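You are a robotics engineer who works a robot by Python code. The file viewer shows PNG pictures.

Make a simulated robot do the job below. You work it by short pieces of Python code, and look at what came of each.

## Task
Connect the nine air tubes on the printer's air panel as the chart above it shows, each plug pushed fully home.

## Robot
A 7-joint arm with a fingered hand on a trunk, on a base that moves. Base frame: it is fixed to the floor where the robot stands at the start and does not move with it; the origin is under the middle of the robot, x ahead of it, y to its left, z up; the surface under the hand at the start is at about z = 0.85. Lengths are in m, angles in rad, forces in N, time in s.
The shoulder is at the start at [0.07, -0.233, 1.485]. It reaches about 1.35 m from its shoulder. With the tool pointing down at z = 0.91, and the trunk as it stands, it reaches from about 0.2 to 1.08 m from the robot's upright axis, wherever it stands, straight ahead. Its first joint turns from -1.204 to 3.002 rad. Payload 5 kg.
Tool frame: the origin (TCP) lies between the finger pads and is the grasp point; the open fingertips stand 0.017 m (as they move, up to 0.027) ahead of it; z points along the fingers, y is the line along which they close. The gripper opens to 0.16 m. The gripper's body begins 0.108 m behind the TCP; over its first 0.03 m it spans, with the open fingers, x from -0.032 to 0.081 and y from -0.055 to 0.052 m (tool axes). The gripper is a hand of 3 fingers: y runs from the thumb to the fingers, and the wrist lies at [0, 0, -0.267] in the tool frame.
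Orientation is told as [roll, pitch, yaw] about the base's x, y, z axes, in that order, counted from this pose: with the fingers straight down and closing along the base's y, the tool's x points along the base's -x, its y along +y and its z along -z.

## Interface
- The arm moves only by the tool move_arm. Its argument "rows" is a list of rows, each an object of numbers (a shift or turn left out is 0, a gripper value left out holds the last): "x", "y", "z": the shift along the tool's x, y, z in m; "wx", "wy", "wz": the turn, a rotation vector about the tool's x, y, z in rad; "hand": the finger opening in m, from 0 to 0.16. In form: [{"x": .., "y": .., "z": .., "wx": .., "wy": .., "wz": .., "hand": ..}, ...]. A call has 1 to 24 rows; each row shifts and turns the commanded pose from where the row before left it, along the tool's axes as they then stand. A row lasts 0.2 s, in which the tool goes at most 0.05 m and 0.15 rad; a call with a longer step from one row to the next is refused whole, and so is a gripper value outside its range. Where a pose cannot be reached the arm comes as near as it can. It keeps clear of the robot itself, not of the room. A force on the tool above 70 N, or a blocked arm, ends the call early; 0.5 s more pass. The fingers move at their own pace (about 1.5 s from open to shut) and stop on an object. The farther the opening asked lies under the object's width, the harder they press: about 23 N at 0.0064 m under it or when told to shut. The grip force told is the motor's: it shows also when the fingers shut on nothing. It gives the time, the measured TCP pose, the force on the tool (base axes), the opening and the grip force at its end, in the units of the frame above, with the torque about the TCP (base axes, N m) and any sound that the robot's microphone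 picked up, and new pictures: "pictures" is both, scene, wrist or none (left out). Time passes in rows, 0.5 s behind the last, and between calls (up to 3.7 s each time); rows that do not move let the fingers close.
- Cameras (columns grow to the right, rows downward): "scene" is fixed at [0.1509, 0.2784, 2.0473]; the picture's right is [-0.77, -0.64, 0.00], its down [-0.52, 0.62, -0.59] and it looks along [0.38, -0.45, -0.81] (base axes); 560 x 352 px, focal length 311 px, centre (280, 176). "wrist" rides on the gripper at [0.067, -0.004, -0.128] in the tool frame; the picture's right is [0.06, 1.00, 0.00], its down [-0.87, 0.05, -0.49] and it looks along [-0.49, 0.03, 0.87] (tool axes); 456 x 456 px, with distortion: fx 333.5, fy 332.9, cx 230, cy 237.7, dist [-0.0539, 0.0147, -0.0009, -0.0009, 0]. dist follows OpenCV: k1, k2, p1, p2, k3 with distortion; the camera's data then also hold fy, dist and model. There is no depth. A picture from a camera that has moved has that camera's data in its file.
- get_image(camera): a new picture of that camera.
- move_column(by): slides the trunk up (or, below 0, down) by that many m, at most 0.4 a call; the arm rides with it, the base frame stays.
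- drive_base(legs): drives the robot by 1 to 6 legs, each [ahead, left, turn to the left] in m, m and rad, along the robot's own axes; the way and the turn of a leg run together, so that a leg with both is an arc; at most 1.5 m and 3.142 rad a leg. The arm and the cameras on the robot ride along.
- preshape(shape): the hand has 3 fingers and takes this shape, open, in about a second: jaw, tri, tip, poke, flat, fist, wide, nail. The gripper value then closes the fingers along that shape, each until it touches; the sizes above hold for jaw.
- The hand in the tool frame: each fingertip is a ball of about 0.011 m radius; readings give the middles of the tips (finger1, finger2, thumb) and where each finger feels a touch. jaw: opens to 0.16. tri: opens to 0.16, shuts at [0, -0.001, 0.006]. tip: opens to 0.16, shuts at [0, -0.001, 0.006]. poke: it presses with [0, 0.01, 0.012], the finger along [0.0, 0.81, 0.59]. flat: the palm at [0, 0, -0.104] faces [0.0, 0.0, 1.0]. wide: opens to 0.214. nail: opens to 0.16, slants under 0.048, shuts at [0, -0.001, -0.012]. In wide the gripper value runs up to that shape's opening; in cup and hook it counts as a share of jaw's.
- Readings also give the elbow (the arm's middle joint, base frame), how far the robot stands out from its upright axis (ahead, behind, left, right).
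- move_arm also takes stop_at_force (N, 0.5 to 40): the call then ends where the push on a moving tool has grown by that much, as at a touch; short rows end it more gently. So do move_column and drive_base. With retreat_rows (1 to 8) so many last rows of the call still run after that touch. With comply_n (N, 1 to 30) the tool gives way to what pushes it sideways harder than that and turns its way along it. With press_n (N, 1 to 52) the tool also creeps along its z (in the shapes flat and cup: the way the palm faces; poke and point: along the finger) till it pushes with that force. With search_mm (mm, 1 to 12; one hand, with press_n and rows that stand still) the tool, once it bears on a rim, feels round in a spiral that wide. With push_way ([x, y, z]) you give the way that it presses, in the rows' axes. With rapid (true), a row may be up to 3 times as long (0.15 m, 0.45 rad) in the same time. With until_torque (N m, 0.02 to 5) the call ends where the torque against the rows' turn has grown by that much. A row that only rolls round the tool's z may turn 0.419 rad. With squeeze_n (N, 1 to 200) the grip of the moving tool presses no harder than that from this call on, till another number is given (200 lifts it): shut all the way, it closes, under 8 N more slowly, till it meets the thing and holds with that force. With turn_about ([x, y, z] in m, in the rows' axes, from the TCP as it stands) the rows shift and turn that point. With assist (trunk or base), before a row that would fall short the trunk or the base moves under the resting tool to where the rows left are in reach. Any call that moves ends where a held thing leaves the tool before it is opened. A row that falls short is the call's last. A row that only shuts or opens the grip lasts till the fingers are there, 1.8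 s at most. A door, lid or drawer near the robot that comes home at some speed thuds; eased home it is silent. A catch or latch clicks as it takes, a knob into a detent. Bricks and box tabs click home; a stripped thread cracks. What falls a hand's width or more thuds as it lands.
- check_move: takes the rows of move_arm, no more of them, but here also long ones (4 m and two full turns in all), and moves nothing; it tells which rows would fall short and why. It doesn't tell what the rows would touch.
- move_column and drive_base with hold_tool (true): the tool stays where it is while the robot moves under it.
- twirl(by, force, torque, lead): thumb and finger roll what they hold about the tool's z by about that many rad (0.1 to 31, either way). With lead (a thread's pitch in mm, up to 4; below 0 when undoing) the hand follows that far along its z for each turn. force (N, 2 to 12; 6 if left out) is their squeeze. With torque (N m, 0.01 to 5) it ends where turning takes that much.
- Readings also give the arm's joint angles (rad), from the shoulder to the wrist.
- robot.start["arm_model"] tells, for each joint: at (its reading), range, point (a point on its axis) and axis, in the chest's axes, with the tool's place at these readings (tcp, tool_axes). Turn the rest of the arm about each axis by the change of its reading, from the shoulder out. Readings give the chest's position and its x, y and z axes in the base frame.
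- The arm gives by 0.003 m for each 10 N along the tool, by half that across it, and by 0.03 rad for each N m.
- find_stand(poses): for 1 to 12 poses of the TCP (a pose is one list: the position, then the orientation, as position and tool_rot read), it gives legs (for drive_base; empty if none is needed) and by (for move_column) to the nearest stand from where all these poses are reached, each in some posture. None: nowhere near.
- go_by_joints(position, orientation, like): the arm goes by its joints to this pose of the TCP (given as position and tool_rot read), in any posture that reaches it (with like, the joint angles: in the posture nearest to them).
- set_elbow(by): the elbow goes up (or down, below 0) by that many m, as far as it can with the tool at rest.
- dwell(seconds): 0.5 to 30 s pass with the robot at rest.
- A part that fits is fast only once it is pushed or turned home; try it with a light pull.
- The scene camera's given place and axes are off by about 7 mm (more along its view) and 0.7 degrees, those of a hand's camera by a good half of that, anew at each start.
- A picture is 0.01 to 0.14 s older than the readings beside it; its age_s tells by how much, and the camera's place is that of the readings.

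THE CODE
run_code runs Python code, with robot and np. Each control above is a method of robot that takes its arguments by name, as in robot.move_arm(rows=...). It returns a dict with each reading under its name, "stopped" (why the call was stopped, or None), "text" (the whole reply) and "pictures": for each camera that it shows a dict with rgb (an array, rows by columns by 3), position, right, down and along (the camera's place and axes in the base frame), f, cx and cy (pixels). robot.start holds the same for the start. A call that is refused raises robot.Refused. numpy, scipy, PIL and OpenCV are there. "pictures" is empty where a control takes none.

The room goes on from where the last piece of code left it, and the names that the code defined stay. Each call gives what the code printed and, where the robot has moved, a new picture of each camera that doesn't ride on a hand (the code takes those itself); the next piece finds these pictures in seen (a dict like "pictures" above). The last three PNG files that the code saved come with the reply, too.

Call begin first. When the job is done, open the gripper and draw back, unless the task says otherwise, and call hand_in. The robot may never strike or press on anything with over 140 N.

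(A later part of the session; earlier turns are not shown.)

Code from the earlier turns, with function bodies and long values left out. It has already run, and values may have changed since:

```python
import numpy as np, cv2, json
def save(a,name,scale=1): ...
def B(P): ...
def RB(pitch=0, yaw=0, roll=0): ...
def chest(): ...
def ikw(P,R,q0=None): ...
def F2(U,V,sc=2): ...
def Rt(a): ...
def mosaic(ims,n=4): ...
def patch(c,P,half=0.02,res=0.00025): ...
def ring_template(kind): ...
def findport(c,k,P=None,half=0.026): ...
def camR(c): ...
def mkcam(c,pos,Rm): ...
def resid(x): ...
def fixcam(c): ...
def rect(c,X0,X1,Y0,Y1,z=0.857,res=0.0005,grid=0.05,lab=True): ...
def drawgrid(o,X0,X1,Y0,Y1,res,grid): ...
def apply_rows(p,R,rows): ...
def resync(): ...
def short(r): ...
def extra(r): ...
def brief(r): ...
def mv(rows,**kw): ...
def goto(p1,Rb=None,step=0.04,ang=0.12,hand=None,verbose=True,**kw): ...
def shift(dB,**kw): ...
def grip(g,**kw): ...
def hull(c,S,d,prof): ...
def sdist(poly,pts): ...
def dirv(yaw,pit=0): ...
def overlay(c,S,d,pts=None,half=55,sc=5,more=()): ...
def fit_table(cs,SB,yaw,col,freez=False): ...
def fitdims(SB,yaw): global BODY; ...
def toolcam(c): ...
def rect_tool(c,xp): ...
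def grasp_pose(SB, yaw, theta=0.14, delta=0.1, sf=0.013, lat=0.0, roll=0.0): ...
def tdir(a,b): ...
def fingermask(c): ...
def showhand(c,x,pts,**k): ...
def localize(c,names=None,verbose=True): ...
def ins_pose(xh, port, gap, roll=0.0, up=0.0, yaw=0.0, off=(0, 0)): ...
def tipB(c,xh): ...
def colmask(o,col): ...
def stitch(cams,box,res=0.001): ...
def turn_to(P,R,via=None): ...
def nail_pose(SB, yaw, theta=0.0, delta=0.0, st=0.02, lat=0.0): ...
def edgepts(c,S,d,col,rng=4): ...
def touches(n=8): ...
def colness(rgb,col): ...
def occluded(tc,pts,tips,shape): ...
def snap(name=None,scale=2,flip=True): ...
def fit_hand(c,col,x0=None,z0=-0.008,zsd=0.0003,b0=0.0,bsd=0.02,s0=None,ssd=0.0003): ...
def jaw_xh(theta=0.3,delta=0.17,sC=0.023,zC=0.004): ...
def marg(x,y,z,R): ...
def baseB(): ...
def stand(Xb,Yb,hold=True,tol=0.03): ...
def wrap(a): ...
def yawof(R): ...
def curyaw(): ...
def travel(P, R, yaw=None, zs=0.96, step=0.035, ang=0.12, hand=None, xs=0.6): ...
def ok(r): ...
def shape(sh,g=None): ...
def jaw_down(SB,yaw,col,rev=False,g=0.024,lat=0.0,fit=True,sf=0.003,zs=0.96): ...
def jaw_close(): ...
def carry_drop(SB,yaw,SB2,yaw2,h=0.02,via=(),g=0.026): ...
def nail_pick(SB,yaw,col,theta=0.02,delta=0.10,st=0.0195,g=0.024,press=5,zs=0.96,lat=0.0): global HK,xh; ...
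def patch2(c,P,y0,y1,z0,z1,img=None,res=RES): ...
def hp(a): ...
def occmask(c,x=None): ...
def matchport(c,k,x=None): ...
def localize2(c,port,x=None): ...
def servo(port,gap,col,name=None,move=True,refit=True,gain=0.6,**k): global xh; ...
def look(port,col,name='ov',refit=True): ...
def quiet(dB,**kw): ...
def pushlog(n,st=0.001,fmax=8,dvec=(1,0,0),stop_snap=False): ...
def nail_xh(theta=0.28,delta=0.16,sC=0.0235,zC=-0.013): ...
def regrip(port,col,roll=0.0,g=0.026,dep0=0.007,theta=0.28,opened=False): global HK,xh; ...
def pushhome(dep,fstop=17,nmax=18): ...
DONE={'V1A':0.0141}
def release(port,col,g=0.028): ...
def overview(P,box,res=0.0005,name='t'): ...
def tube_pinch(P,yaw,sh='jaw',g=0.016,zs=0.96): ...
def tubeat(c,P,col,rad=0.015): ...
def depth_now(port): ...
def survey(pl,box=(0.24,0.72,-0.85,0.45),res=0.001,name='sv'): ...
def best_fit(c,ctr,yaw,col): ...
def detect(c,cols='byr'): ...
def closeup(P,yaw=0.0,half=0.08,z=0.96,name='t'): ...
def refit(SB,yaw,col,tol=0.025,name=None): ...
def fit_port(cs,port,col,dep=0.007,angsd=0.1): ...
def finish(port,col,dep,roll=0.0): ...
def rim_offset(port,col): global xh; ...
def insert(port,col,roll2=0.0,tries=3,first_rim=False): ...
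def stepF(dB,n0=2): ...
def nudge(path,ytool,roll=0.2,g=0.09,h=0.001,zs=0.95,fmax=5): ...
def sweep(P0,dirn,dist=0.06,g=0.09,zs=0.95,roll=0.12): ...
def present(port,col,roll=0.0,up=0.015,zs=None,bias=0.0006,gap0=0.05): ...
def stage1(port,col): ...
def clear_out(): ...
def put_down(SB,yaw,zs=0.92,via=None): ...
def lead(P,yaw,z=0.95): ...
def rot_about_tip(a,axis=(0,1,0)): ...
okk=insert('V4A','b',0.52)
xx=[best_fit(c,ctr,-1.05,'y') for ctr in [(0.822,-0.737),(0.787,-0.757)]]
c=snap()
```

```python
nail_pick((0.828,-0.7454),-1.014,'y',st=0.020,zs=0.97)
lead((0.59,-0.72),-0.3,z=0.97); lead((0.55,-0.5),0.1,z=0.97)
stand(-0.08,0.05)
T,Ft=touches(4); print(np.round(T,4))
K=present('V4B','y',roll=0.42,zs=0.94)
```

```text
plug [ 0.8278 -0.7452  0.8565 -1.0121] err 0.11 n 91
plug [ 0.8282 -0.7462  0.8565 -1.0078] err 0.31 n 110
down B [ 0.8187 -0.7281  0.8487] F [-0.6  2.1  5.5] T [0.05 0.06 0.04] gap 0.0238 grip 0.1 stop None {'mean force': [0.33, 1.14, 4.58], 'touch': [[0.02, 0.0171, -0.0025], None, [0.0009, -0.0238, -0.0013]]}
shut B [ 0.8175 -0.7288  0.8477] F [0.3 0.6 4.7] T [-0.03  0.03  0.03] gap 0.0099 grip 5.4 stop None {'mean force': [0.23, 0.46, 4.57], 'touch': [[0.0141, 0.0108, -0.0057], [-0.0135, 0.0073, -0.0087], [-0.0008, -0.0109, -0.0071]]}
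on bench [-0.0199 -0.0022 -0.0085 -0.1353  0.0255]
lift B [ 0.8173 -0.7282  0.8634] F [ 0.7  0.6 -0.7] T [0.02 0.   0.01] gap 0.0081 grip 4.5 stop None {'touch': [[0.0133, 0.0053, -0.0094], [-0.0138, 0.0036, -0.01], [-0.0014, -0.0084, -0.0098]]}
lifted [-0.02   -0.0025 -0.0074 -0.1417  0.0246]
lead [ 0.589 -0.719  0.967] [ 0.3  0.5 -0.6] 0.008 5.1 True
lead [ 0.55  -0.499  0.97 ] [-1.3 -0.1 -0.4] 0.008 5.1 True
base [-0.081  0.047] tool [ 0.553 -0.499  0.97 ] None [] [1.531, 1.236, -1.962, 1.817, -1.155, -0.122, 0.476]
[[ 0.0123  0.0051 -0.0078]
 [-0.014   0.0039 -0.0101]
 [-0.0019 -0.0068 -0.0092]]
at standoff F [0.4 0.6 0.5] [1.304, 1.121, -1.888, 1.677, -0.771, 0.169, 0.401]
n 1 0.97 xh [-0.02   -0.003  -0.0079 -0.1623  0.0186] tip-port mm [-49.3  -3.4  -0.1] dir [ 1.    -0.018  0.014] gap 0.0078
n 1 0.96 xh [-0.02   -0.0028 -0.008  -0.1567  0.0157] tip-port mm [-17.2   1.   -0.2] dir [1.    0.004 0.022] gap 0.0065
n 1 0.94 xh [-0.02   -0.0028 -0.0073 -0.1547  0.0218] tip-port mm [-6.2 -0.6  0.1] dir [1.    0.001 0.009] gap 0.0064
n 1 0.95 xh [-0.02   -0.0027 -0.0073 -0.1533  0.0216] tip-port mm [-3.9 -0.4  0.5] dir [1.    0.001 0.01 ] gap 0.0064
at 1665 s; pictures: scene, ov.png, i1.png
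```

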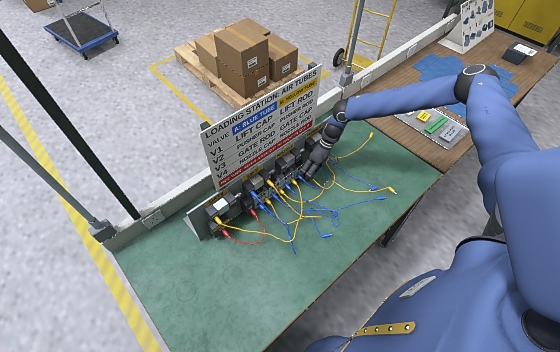

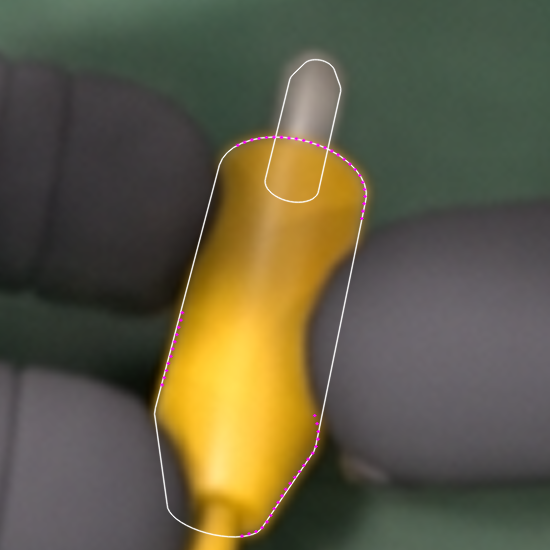

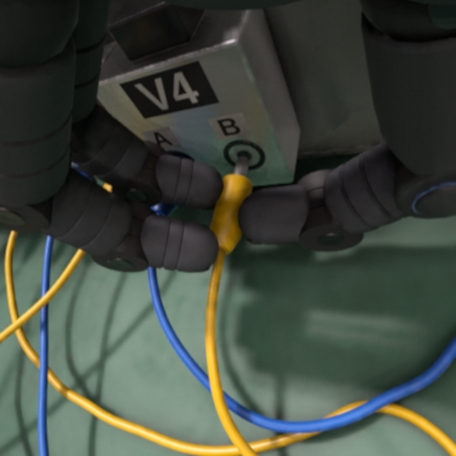

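```python
okk=insert('V4B','y',0.52); print(okk)
if okk:
    clear_out()
    cams=survey([(0.37,-0.33,1.06),(0.38,-0.58,1.02),(0.55,-0.68,1.03),(0.53,-0.45,1.04)],box=(0.25,0.80,-0.88,-0.1),res=0.0008)
```

```text
stage1 -1.2:-0.0 -1.0:-0.3 0.9:-0.1 1.4:0.3 3.1:0.8 2.9:1.7 5.0:2.6 5.4:4.3 5.5:4.5 6.1:5.2 6.2:5.1 8.1:6.2 | F [-6.2  0.5  0.1] T [-0.07 -0.5  -0.18] 0.0047 None
in by [ 0.0067  0.0129  0.0083 -0.     -0.0001] 0.93
sits 1 0.94 [ 0.0069 -0.0079  0.0353  0.0001  0.    ]
regrip B [ 0.6578 -0.3413  0.8909] F [-1.1  0.1 -0.1] T [ 0.   -0.02  0.02] gap 0.0029 grip 16.1 stop None {'mean force': [-0.83, -0.33, 0.41], 'touch': [[0.0102, 0.0022, -0.0128], [-0.0143, 0.002, -0.0097], [-0.001, -0.0107, -0.0119]]}
push 1.3 3.9 6.2 6.3 8.2 10.5 11.4 13.2 10.0*snap 9.6 10.0 12.0 15.8 18.0 | moved 7.3 mm [-18.    1.2   1.4] [-0.04 -0.21 -0.14] [[0.0099, 0.0027, -0.0155], [-0.0141, 0.0022, -0.01], [-0.0015, -0.0099, -0.0115]]
V4B depth 1 [ 0.0147 -0.016  -0.0059  0.0001  0.0002]
True
b [0.5455, -0.2174] 1.383 0.67
b [0.46, -0.3162] -0.332 0.96
b [0.4177, -0.5695] -1.464 0.6
b [0.3955, -0.2275] -2.044 0.6
b [0.3575, -0.5408] -2.184 0.19
y [0.6517, -0.1026] 0.002 0.52
y [0.5463, -0.1493] -1.617 0.66
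y [0.4847, -0.2466] -2.164 0.62
b [0.4243, -0.5303] 1.268 0.57
y [0.6781, -0.509] 1.21 0.37
y [0.3477, -0.5977] 3.072 0.21
y [0.643, -0.8134] -1.187 0.16
y [0.5649, -0.8841] 2.881 0.27
b [0.6882, -0.2907] -3.128 0.55
b [0.4594, -0.2974] 0.457 0.57
at 1712 s; pictures: scene, ov.png, ov2.png, sv.png
```

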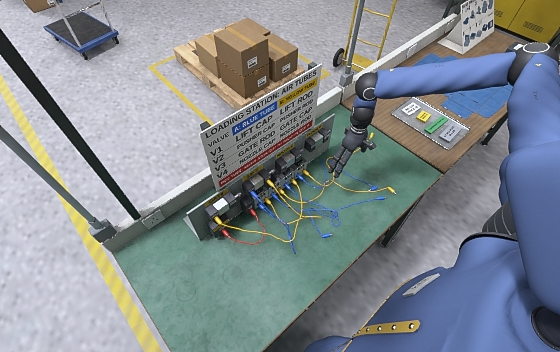

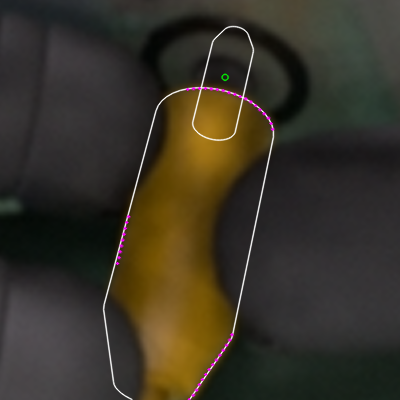

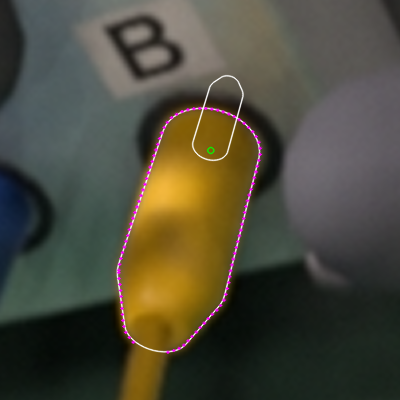

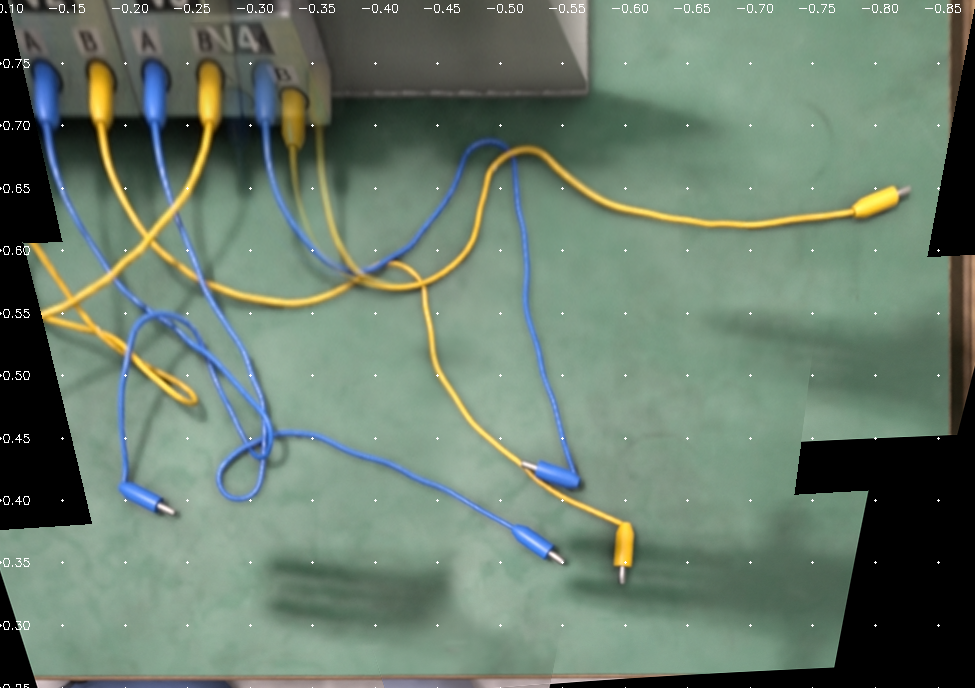

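```python
stand(-0.08,-0.22)
nail_pick((0.643,-0.8134),-1.187,'y',st=0.020)
lead((0.56,-0.68),-0.3,z=1.03); lead((0.53,-0.45),0.1,z=1.05)
stand(-0.08,0.12)
T,Ft=touches(4); print(np.round(T,4))
K=present('NR','y',roll=0.0,zs=1.03,up=0.0)
okk=insert('NR','y',0.0); print(okk)
```

```text
base [-0.081 -0.224] tool [ 0.529 -0.453  1.04 ] None [] [1.491, 0.838, -1.817, 2.101, -1.337, -0.208, 1.265]
plug [ 0.6423 -0.8142  0.8565 -1.1838] err 0.14 n 92
plug [ 0.6423 -0.813   0.8565 -1.1848] err 0.27 n 113
down B [ 0.6363 -0.7908  0.8478] F [1.  0.3 4.4] T [ 0.05 -0.02 -0.04] gap 0.0241 grip 0.1 stop None {'mean force': [0.26, -0.28, 3.26], 'touch': [[0.0197, 0.0173, -0.0018], [-0.0094, 0.016, -0.0008], [-0.0005, -0.0234, -0.002]]}
shut B [ 0.6367 -0.7907  0.8474] F [0.6 0.7 3.9] T [ 0.07  0.01 -0.01] gap 0.0076 grip 5.1 stop None {'mean force': [0.77, 0.04, 4.57], 'touch': [[0.0141, 0.0087, -0.0039], [-0.0139, 0.0046, -0.0101], [-0.0013, -0.0102, -0.0093]]}
on bench [-0.0232 -0.0031 -0.0084 -0.1209  0.0268]
lift B [ 0.6352 -0.7918  0.8621] F [0.6 0.2 0. ] T [ 0.01 -0.01  0.01] gap 0.0066 grip 3.4 stop None {'touch': [[0.0095, 0.0034, -0.0092], [-0.0126, 0.0039, -0.0105], [-0.0007, -0.0078, -0.0094]]}
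lifted [-0.0233 -0.003  -0.0081 -0.1272  0.0248]
lead [ 0.562 -0.679  1.03 ] [-0.5 -0.6 -0.1] 0.0068 2.9 True
lead [ 0.528 -0.451  1.05 ] [-0.2  0.6 -0.1] 0.0068 3.5 True
base [-0.084  0.126] tool [ 0.528 -0.448  1.049] None [] [1.777, 1.314, -2.1, 1.902, -1.244, -0.066, 0.483]
[[ 0.0091  0.005  -0.0094]
 [-0.0135  0.004  -0.01  ]
 [-0.002  -0.0068 -0.0099]]
at standoff F [-0.1  0.8 -0.6] [1.628, 1.065, -2.03, 1.871, -1.152, -0.113, 0.663]
n 2 0.95 xh [-0.0233 -0.0031 -0.0087 -0.1324  0.0231] tip-port mm [-50.7  -0.4   1.9] dir [ 1.    -0.002  0.002] gap 0.0067
n 1 0.92 xh [-0.0232 -0.0033 -0.0085 -0.1429  0.0174] tip-port mm [-14.9  -0.6   0.6] dir [ 1.    -0.014  0.009] gap 0.0052
n 1 0.91 xh [-0.0232 -0.003  -0.0081 -0.1465  0.0194] tip-port mm [-6.  -0.2  0.4] dir [ 1.    -0.008  0.006] gap 0.0045
stage1 -2.3:0.2 -3.7:0.6 -0.8:0.3 -0.9:0.3 1.2:-0.3 1.4:0.6 3.2:1.8 2.9:2.7 3.4:2.8 5.3:3.7 6.7:4.0 7.5:4.7 | F [-4.7  0.3  0.9] T [-0.01 -0.05 -0.02] 0.0028 None
in by [ 0.0068  0.0065  0.0152  0.0001 -0.    ] 0.93
sits 1 0.94 [ 0.0072 -0.0042  0.0552  0.0001  0.    ]
regrip B [ 0.6583 -0.3104  1.0022] F [-1.1 -0.7 -0.3] T [-0.02 -0.02  0.01] gap 0.0036 grip 16.5 stop None {'mean force': [-0.69, -0.33, -0.36], 'touch': [[0.0099, 0.0022, -0.0143], [-0.0144, 0.0032, -0.0119], [-0.0004, -0.0084, -0.013]]}
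push 2.7 5.7 8.2 8.2 10.5 12.8 14.6 15.0 16.8 18.4 15.0*snap 15.2 15.2 19.3 | moved 7.5 mm [-19.3   0.3  -0.3] [ 0.01 -0.18 -0.06] [[0.011, 0.0036, -0.0139], [-0.0163, 0.0034, -0.0102], [-0.0011, -0.0086, -0.0129]]
NR depth 1 [0.014  0.0028 0.0056 0.0001 0.    ]
True
at 1792 s; pictures: scene, i1.png, ov.png, ov2.png
```

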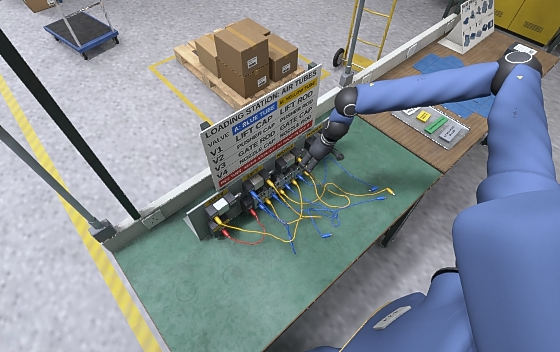

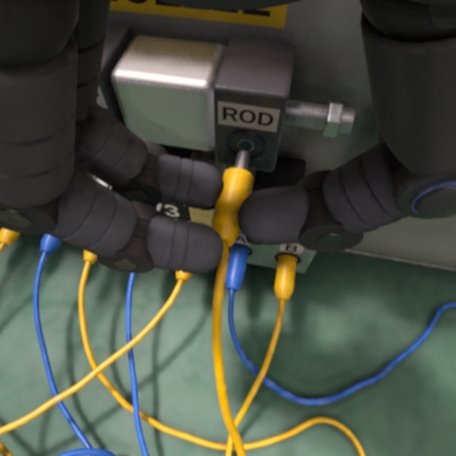

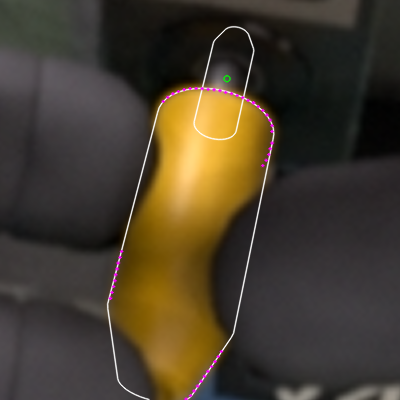

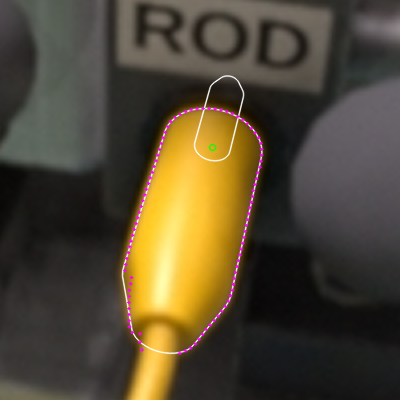

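```python
clear_out()
cams=survey([(0.36,-0.28,1.06),(0.36,-0.53,1.04)],box=(0.25,0.70,-0.75,-0.08),res=0.0007)
```

```text
b [0.4698, -0.3146] -0.058 0.41
b [0.3969, -0.2251] -2.052 0.44
y [0.5492, -0.128] 1.491 0.94
y [0.4985, -0.23] 0.93 0.33
b [0.4232, -0.531] 1.24 0.4
b [0.358, -0.5397] -2.179 0.09
y [0.3484, -0.589] 3.071 0.23
at 1798 s; pictures: scene, sv.png
```

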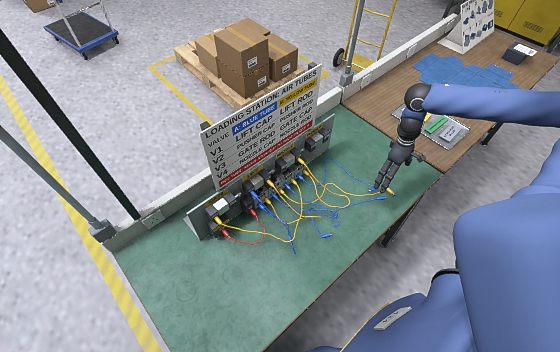

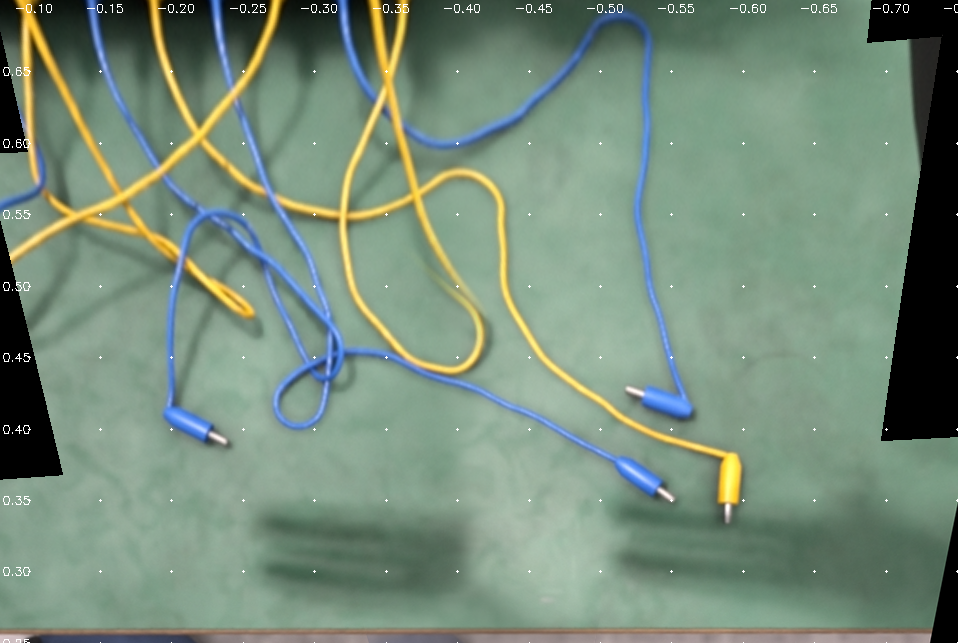

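```python
nudge([(0.360,-0.571),(0.358,-0.59),(0.350,-0.645)],ytool=0.0,roll=0.25)
c=closeup((0.37,-0.60),0.0,half=0.11); ds=detect(c,'y'); print(ds)
```

```text
touch height 0.0004 None [0.1 0.2 0.7]
[('y', array([ 0.3699, -0.6353]), -1.976, 0.14)]
at 1815 s; pictures: scene, t.png
```

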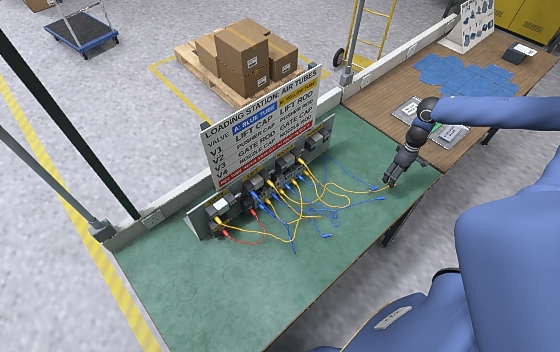

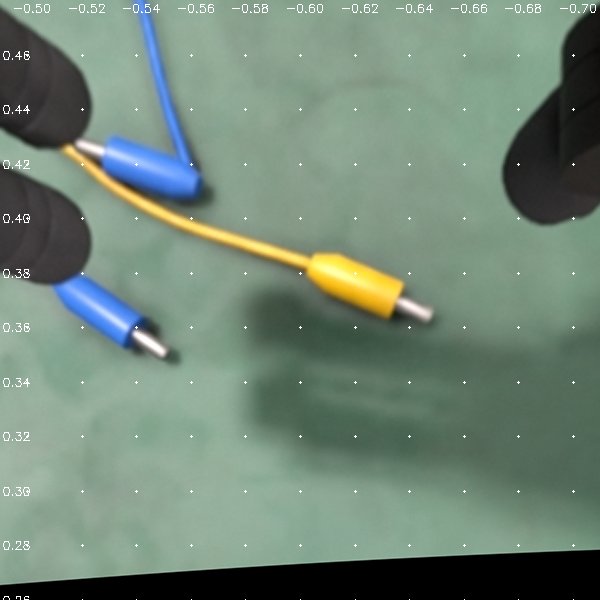

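```python
cams=survey([(0.42,-0.62,1.06),(0.42,-0.45,1.06),(0.42,-0.27,1.08)],box=(0.24,0.74,-0.86,-0.05),res=0.0008)
```

```text
b [0.4228, -0.5301] 1.251 0.67
b [0.3573, -0.5398] -2.178 0.14
y [0.3699, -0.6354] -1.974 0.13
b [0.432, -0.3027] 3.049 0.46
b [0.4084, -0.559] -2.026 0.43
b [0.4624, -0.3162] -0.218 0.68
b [0.3954, -0.2257] -2.04 0.19
y [0.5378, -0.1372] 1.581 0.85
y [0.5023, -0.2107] 1.165 0.71
at 1822 s; pictures: scene, sv.png
```

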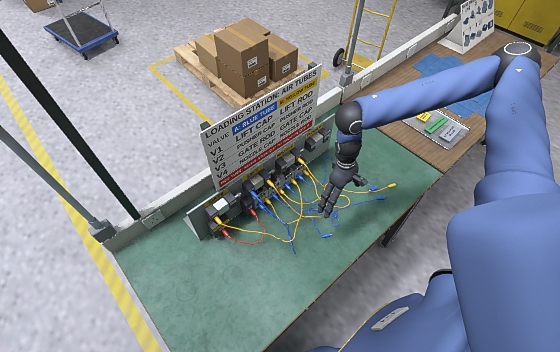

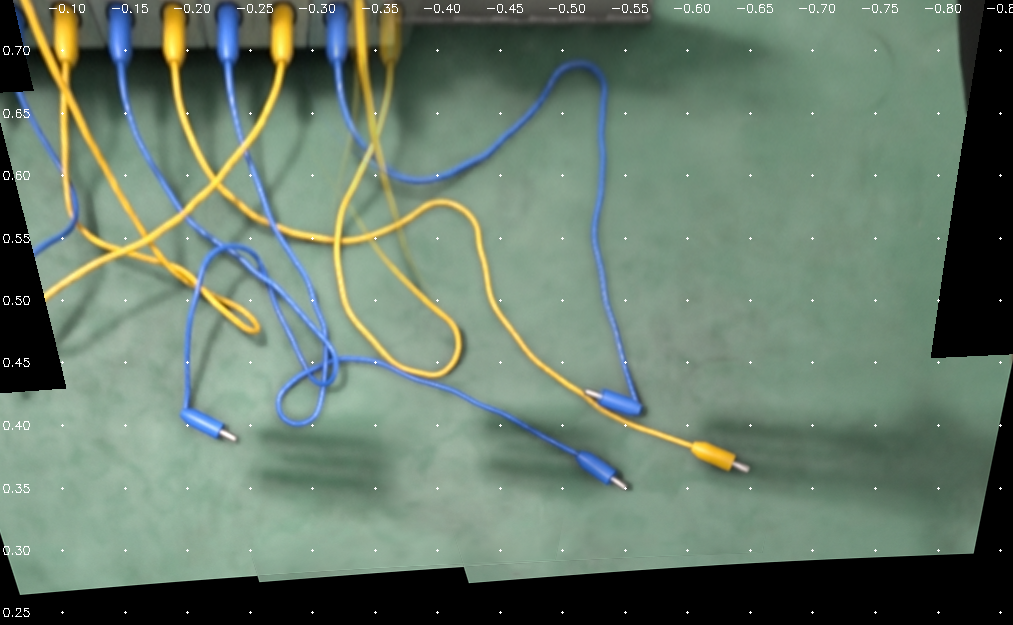

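```python
print(baseB())
nail_pick((0.3699,-0.6353),-1.975,'y',st=0.020)
```

```text
(array([-0.08383791,  0.12612222]), -0.124)
plug [ 0.3693 -0.636   0.8565 -1.9736] err 0.17 n 93
plug [ 0.3701 -0.6358  0.8565 -1.9786] err 0.17 n 114
down B [ 0.3803 -0.6166  0.8484] F [ 0.8 -0.3  6. ] T [ 0.06 -0.03  0.02] gap 0.0236 grip 0.2 stop None {'mean force': [-0.25, 0.08, 3.67], 'touch': [[0.0185, 0.0164, -0.0028], None, [0.0004, -0.0234, -0.0009]]}
shut B [ 0.3802 -0.6166  0.8481] F [ 0.4 -0.9  5.9] T [ 0.01 -0.01  0.01] gap 0.0082 grip 5.2 stop None {'mean force': [0.49, -0.24, 4.45], 'touch': [[0.014, 0.0091, -0.0063], [-0.014, 0.0077, -0.0066], [0.0006, -0.0104, -0.0078]]}
on bench [-0.0208 -0.0026 -0.0085 -0.1407  0.0262]
lift B [ 0.3785 -0.6163  0.8631] F [-0.5  0.5 -1. ] T [ 0.   -0.01  0.02] gap 0.0075 grip 5.1 stop None {'touch': [[0.0122, 0.0053, -0.0102], [-0.0144, 0.0041, -0.0103], [-0.0006, -0.0084, -0.0103]]}
lifted [-0.0209 -0.0028 -0.0078 -0.1489  0.0269]
at 1838 s; pictures: scene, ov.png
```

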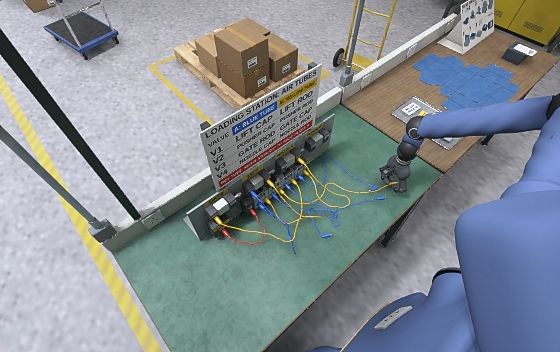

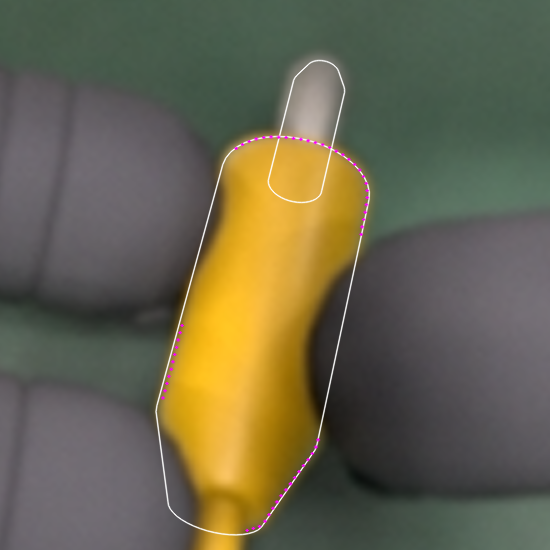

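```python
lead((0.38,-0.60),-1.7,z=0.92)
lead((0.42,-0.56),-1.0,z=0.98)
lead((0.50,-0.51),-0.2,z=1.03)
c=snap('a',1.0)
```

```text
lead [ 0.38  -0.6    0.918] [-0.3 -0.  -0.5] 0.0074 5.0 True
lead [ 0.421 -0.561  0.98 ] [ 0.3  0.1 -0.2] 0.0074 5.7 True
lead [ 0.499 -0.51   1.031] [ 0.6  0.2 -0.5] 0.0074 4.2 True
at 1846 s; pictures: scene, a.png
```

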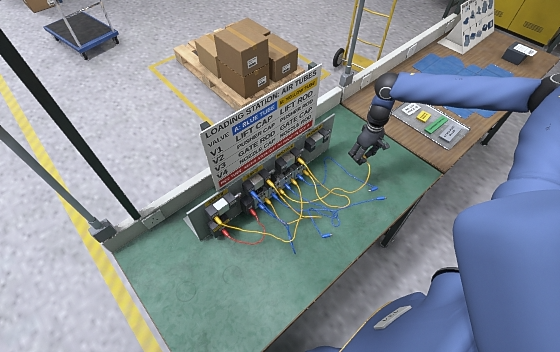

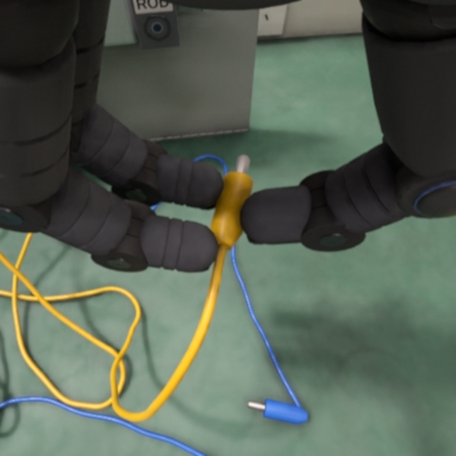

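```python
stand(-0.08,0.03)
k=present('PR','y',roll=0.0,zs=1.03,up=0.0)
```

```text
base [-0.076  0.034] tool [ 0.497 -0.509  1.031] None [] [1.389, 1.349, -1.691, 1.986, -1.314, -0.161, 0.834]
at standoff F [-0.8 -0.4 -0.4] [1.365, 1.182, -1.656, 1.789, -1.295, -0.154, 0.452]
n 2 0.95 xh [-0.0209 -0.0033 -0.0084 -0.1676  0.025 ] tip-port mm [-48.6  -1.3   0.9] dir [ 1.    -0.016 -0.002] gap 0.0073
n 1 0.93 xh [-0.0209 -0.0033 -0.0081 -0.1735  0.0259] tip-port mm [-16.    0.4  -0.6] dir [ 1.    -0.003  0.002] gap 0.0065
n 1 0.9 xh [-0.0209 -0.0031 -0.0082 -0.1608  0.0255] tip-port mm [-5.   0.2  1. ] dir [1.    0.01  0.003] gap 0.0062
at 1859 s; pictures: scene, i1.png
```

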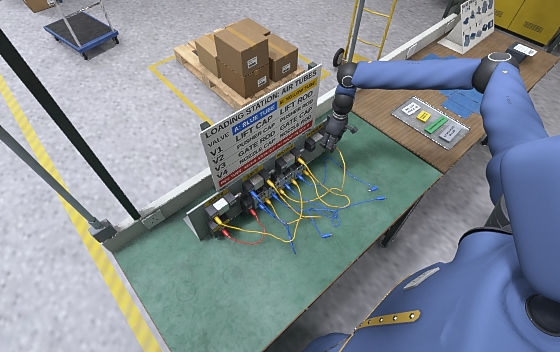

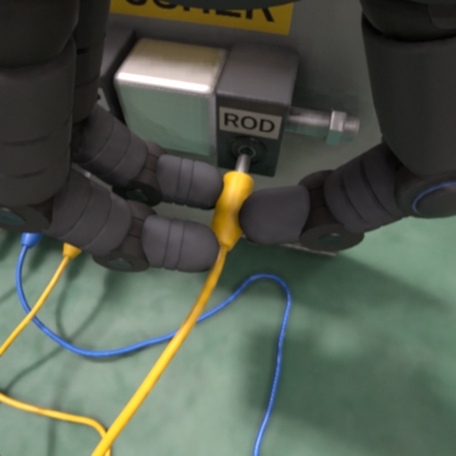

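```python
res=insert('PR','y',0.0); print(res, DONE.get('PR'))
```

```text
stage1 -2.7:-0.1 0.1:0.3 1.1:0.2 1.5:-0.5 3.0:-0.1 3.2:1.3 3.1:2.5 3.6:3.3 5.0:3.8 7.2:3.0 6.7:5.4 | F [-5.4 -0.2  0.4] T [ 0.   -0.03  0.  ] 0.0049 None
in by [ 0.0071  0.0051  0.0194  0.0001 -0.    ] 0.94
sits 1 0.95 [ 0.0074 -0.0099  0.033   0.0001 -0.    ]
regrip B [ 0.6578 -0.4795  1.0033] F [-0.6  0.3 -0.8] T [ 0.   -0.02 -0.01] gap 0.0027 grip 16.7 stop None {'mean force': [-0.31, 0.62, 0.76], 'touch': [[0.0109, 0.0011, -0.0141], [-0.0138, 0.0019, -0.0121], [-0.0005, -0.0097, -0.0137]]}
push 2.7 6.0 6.6 8.4 8.9 10.2 12.1 11.5 9.8*snap 10.7 11.8 15.1 18.0 | moved 6.9 mm [-18.    2.5  -0.6] [-0.02 -0.19  0.06] [[0.0104, 0.0014, -0.0138], [-0.0168, 0.0018, -0.0068], [-0.0009, -0.0099, -0.0132]]
PR depth 1 [ 0.0144 -0.0072 -0.0104  0.0001  0.    ]
True 0.0144
at 1892 s; pictures: scene, ov.png, ov2.png
```

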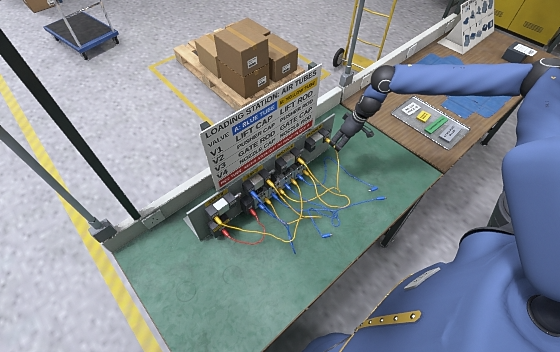

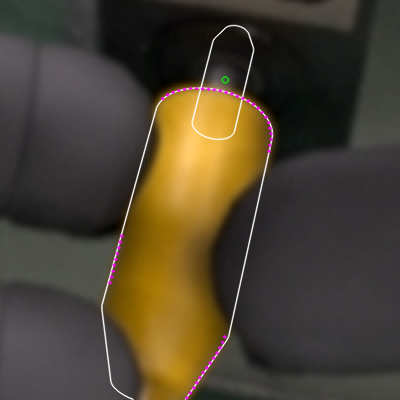

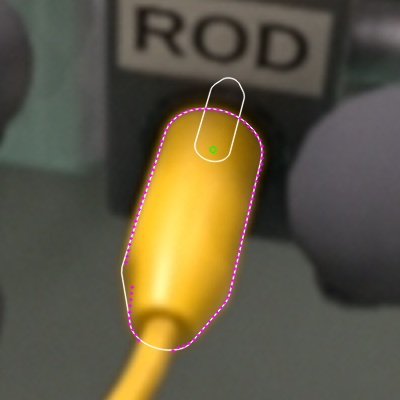

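```python
clear_out()
stand(-0.08,0.12)
cams=survey([(0.42,-0.60,1.08),(0.42,-0.45,1.08),(0.42,-0.27,1.08)],box=(0.24,0.74,-0.80,-0.05),res=0.0008)
```

```text
base [-0.081  0.115] tool [ 0.448 -0.484  1.08 ] None [] [1.258, 1.496, -1.468, 2.028, -1.395, -0.122, 0.531]
b [0.4235, -0.5296] 1.226 0.3
b [0.3574, -0.5393] -2.181 0.16
b [0.4667, -0.3029] 0.029 0.59
b [0.404, -0.2084] 1.114 0.63
b [0.4609, -0.3169] -0.199 0.76
b [0.3956, -0.2268] -2.045 0.21
y [0.5117, -0.4135] 3.019 0.51
y [0.5381, -0.1394] 1.571 0.89
y [0.5109, -0.2167] 0.768 0.69
at 1904 s; pictures: scene, sv.png
```

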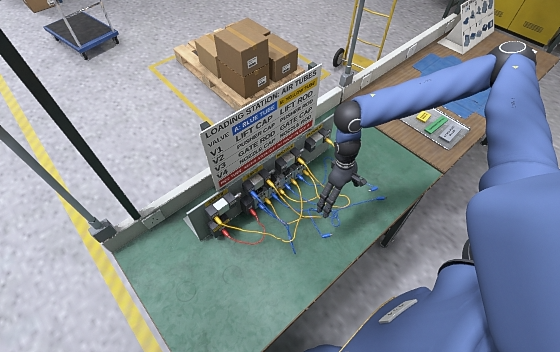

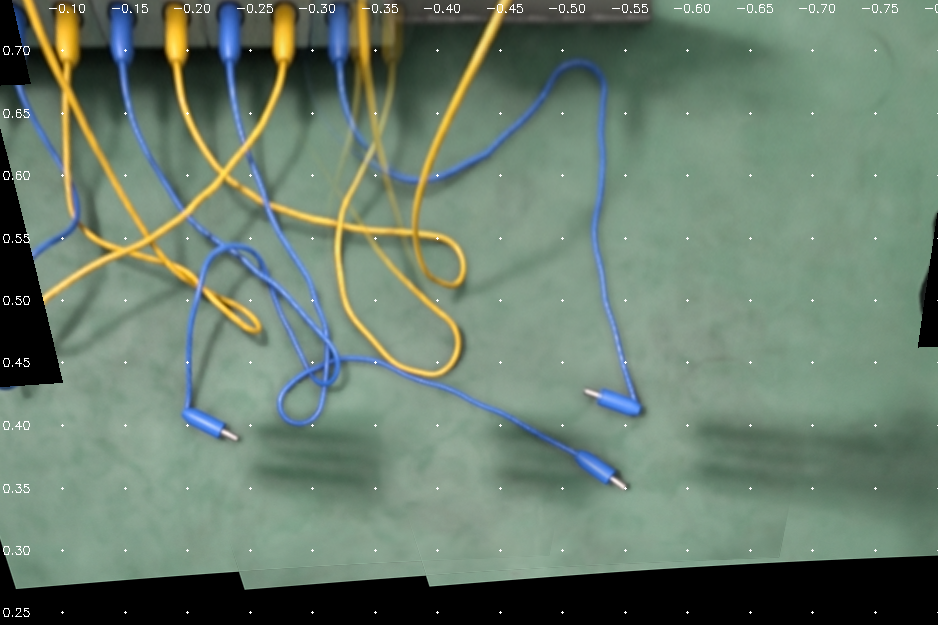

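```python
stand(-0.08,0.24)
c=closeup((0.42,-0.26),yaw=0.0,half=0.12,z=0.99,name='t0')
print(detect(c,'b'))
```

```text
base [-0.08   0.241] tool [ 0.419 -0.266  1.08 ] None [] [1.639, 1.379, -1.916, 2.149, -1.401, -0.077, 0.773]
[('b', array([ 0.7137, -0.0619]), -3.076, 0.66), ('b', array([ 0.3962, -0.2258]), -2.043, 0.45)]
at 1908 s; pictures: scene, t0.png
```

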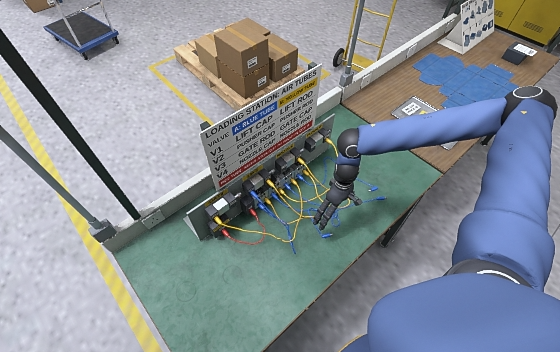

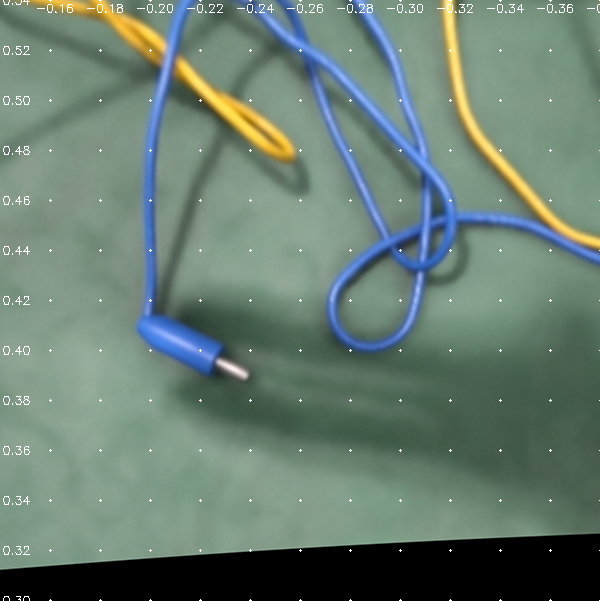

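```python
R=RB(0,0)
ok(travel(B([0.47,-0.27,1.02]),R,yaw=0,zs=1.02)); c=snap('a',2.0)
save(rect(c,0.38,0.68,-0.40,-0.10,z=0.8565,res=0.0003,grid=0.05),'t1.png')
```

```text
at 1910 s; pictures: scene, a.png, t1.png
```

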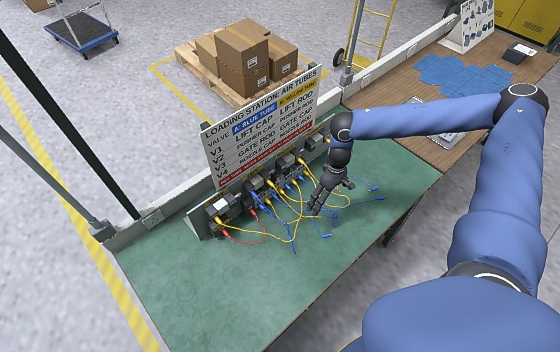

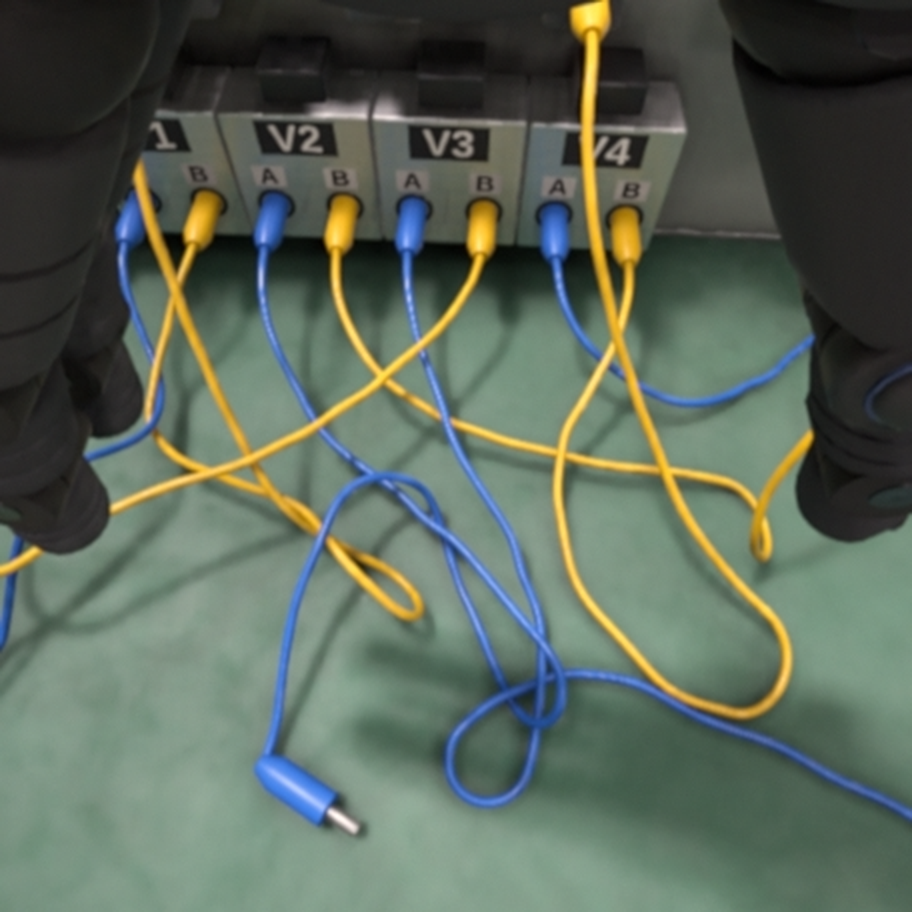

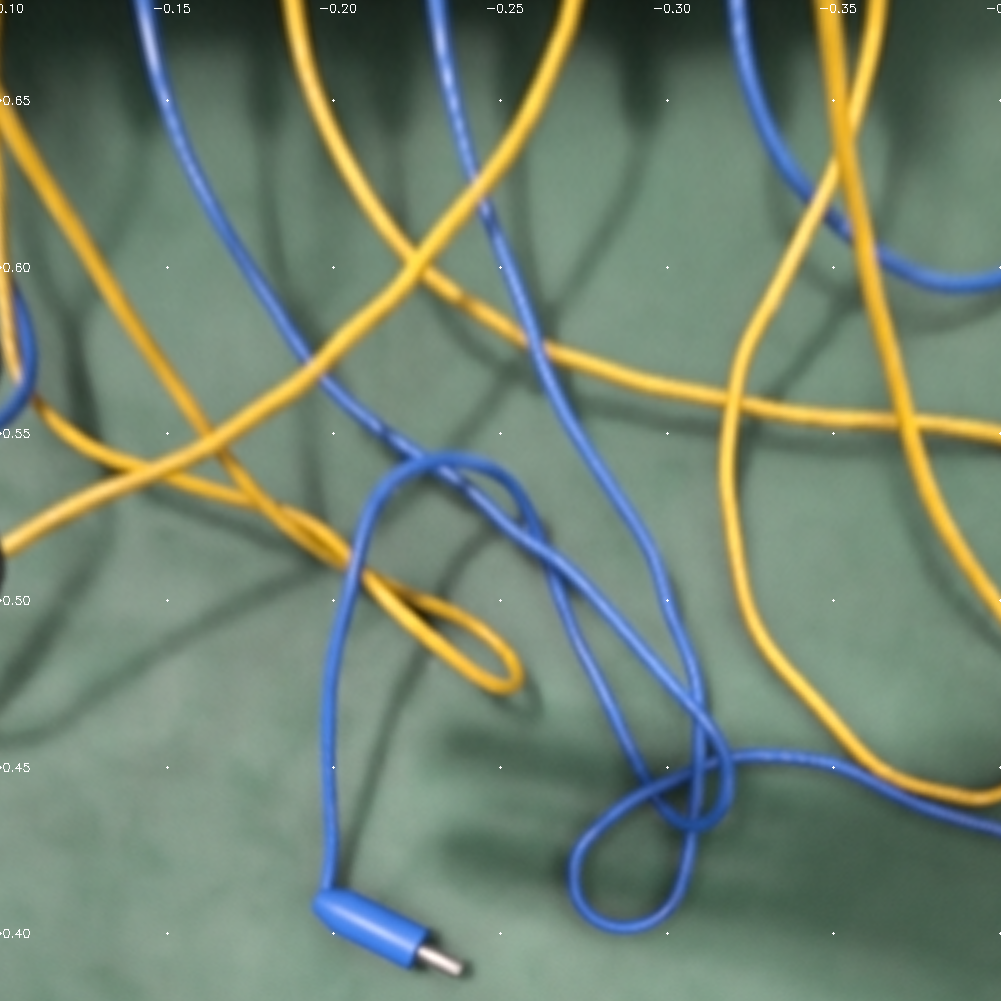

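```python
nudge([(0.424,-0.237),(0.4142,-0.2311),(0.396,-0.227),(0.381,-0.216),(0.376,-0.210)],1.13,roll=0.2,g=0.11,zs=0.98)
c=closeup((0.40,-0.21),yaw=0.0,half=0.10,z=0.98,name='t0')
print(detect(c,'b'))
```

```text
touch height -0.0013 [None, None, [0.0042, -0.0745, 0.0169]] [0.3 0.2 1.6]
[('b', array([ 0.4002, -0.1901]), 0.078, 0.32)]
at 1930 s; pictures: scene, t0.png
```

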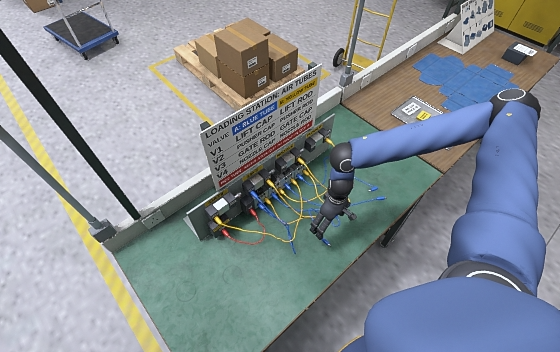

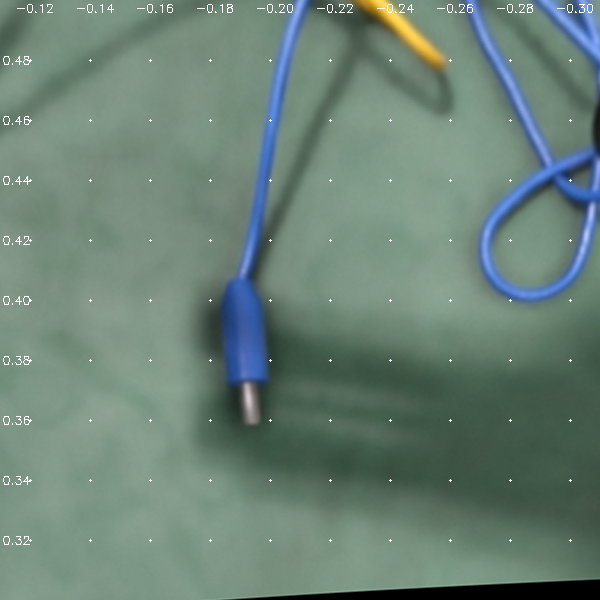

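```python
nail_pick((0.3735,-0.1925),3.22,'b',st=0.020,zs=0.98)
```

```text
plug [ 0.3711 -0.1938  0.8565  3.2279] err 0.29 n 92
plug [ 0.3712 -0.1937  0.8565  3.2229] err 0.29 n 110
down B [ 0.3941 -0.1928  0.8487] F [-0.2 -1.6  4.9] T [-0.01 -0.08  0.  ] gap 0.0247 grip 0.1 stop None {'mean force': [-0.19, -0.86, 3.73], 'touch': [[0.0194, 0.0176, -0.0013], None, [0.0004, -0.0247, -0.002]]}
shut B [ 0.3942 -0.1925  0.8486] F [-0.9 -0.8  3.9] T [-0.04 -0.06 -0.03] gap 0.0076 grip 5.1 stop None {'mean force': [0.06, -0.47, 4.54], 'touch': [[0.0149, 0.0111, -0.004], [-0.0136, 0.0049, -0.0093], [-0.0016, -0.0089, -0.0086]]}
on bench [-0.0216 -0.0034 -0.0085 -0.1721  0.0252]
lift B [ 0.3926 -0.1934  0.863 ] F [0.1 0.5 1. ] T [-0.02 -0.01  0.  ] gap 0.0065 grip 3.5 stop None {'touch': [[0.0098, 0.0047, -0.0096], [-0.0145, 0.0039, -0.0092], [-0.0017, -0.0068, -0.0098]]}
lifted [-0.0217 -0.0035 -0.0077 -0.174   0.028 ]
at 1949 s; pictures: scene, ov.png
```

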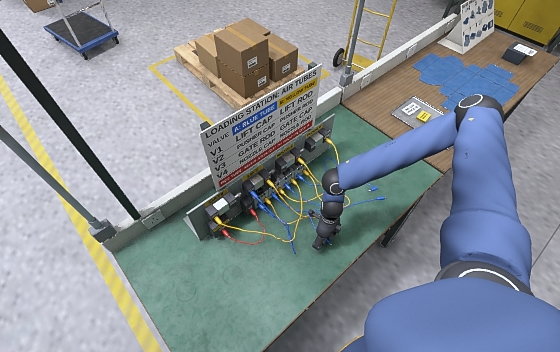

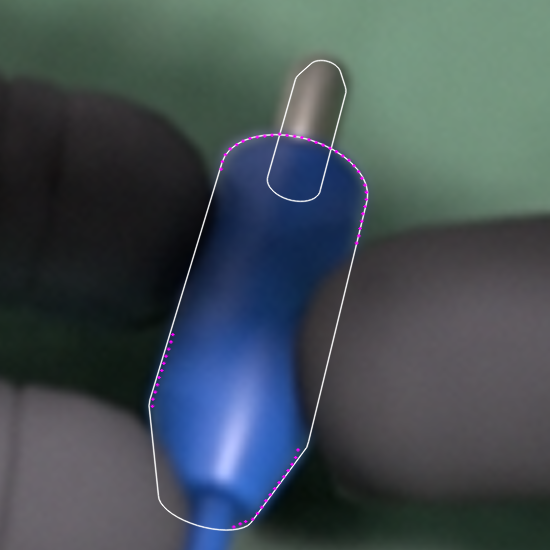

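```python
lead((0.40,-0.20),3.2,z=0.95)
lead((0.42,-0.24),1.7,z=1.02)
lead((0.44,-0.30),0.2,z=1.07)
c=snap('a',2.0)
```

```text
lead [ 0.4   -0.2    0.951] [-0.2 -0.3 -0.7] 0.0065 3.5 True
lead [ 0.419 -0.24   1.019] [ 0.6  0.2 -0.3] 0.0064 3.6 True
lead [ 0.44  -0.301  1.07 ] [-0.  -0.5 -0.2] 0.0066 3.4 True
at 1961 s; pictures: scene, a.png
```

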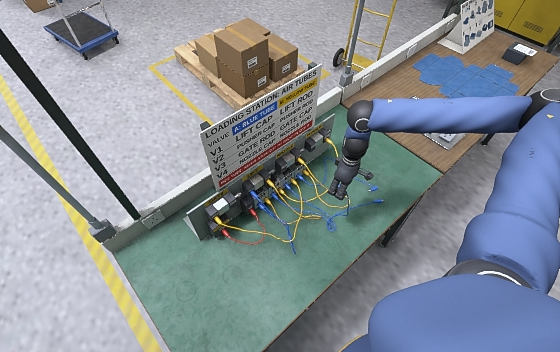

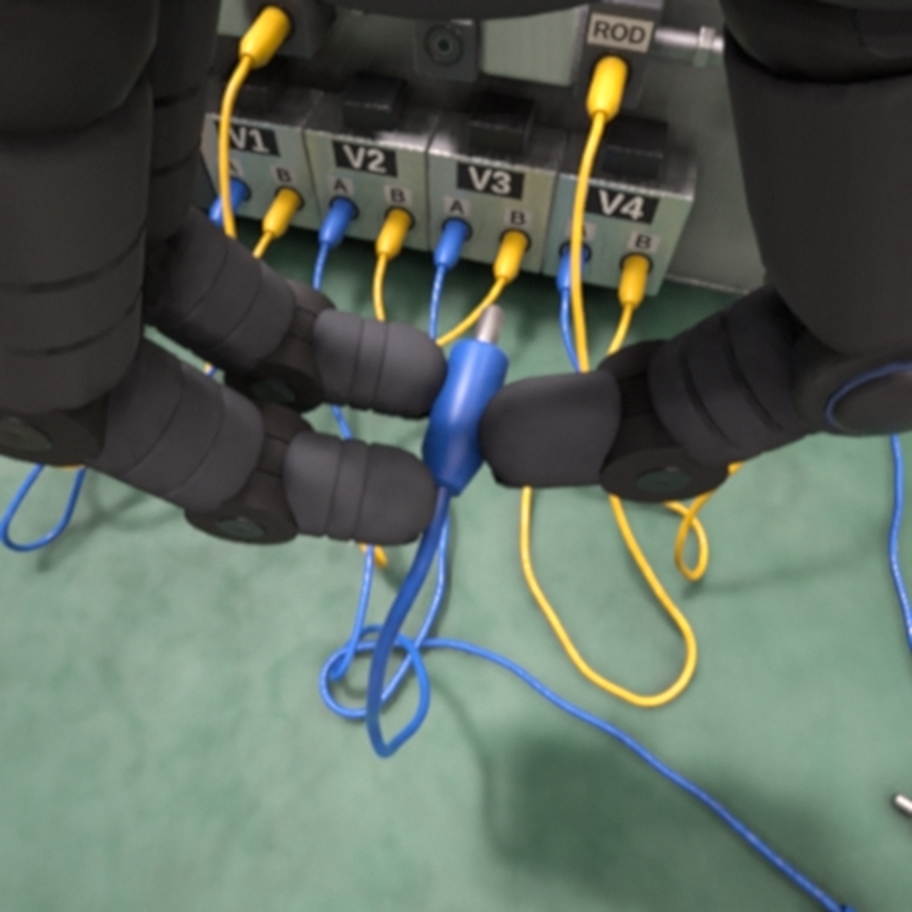

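```python
stand(-0.08,0.10)
lead((0.40,-0.38),0.5,z=1.10)
c=snap('a',2.0)
lead((0.42,-0.42),0.9,z=1.10)
c=snap('b',2.0)
```

```text
base [-0.085  0.1  ] tool [ 0.44  -0.3    1.069] None [] [1.442, 1.237, -1.723, 2.26, -1.389, -0.211, 0.819]
lead [ 0.398 -0.379  1.101] [ 0.9 -0.1 -0.3] 0.0033 2.9 True
lead [ 0.419 -0.42   1.099] [-0.3  0.2 -0.7] 0.0028 4.8 True
at 1969 s; pictures: scene, a.png, b.png
```

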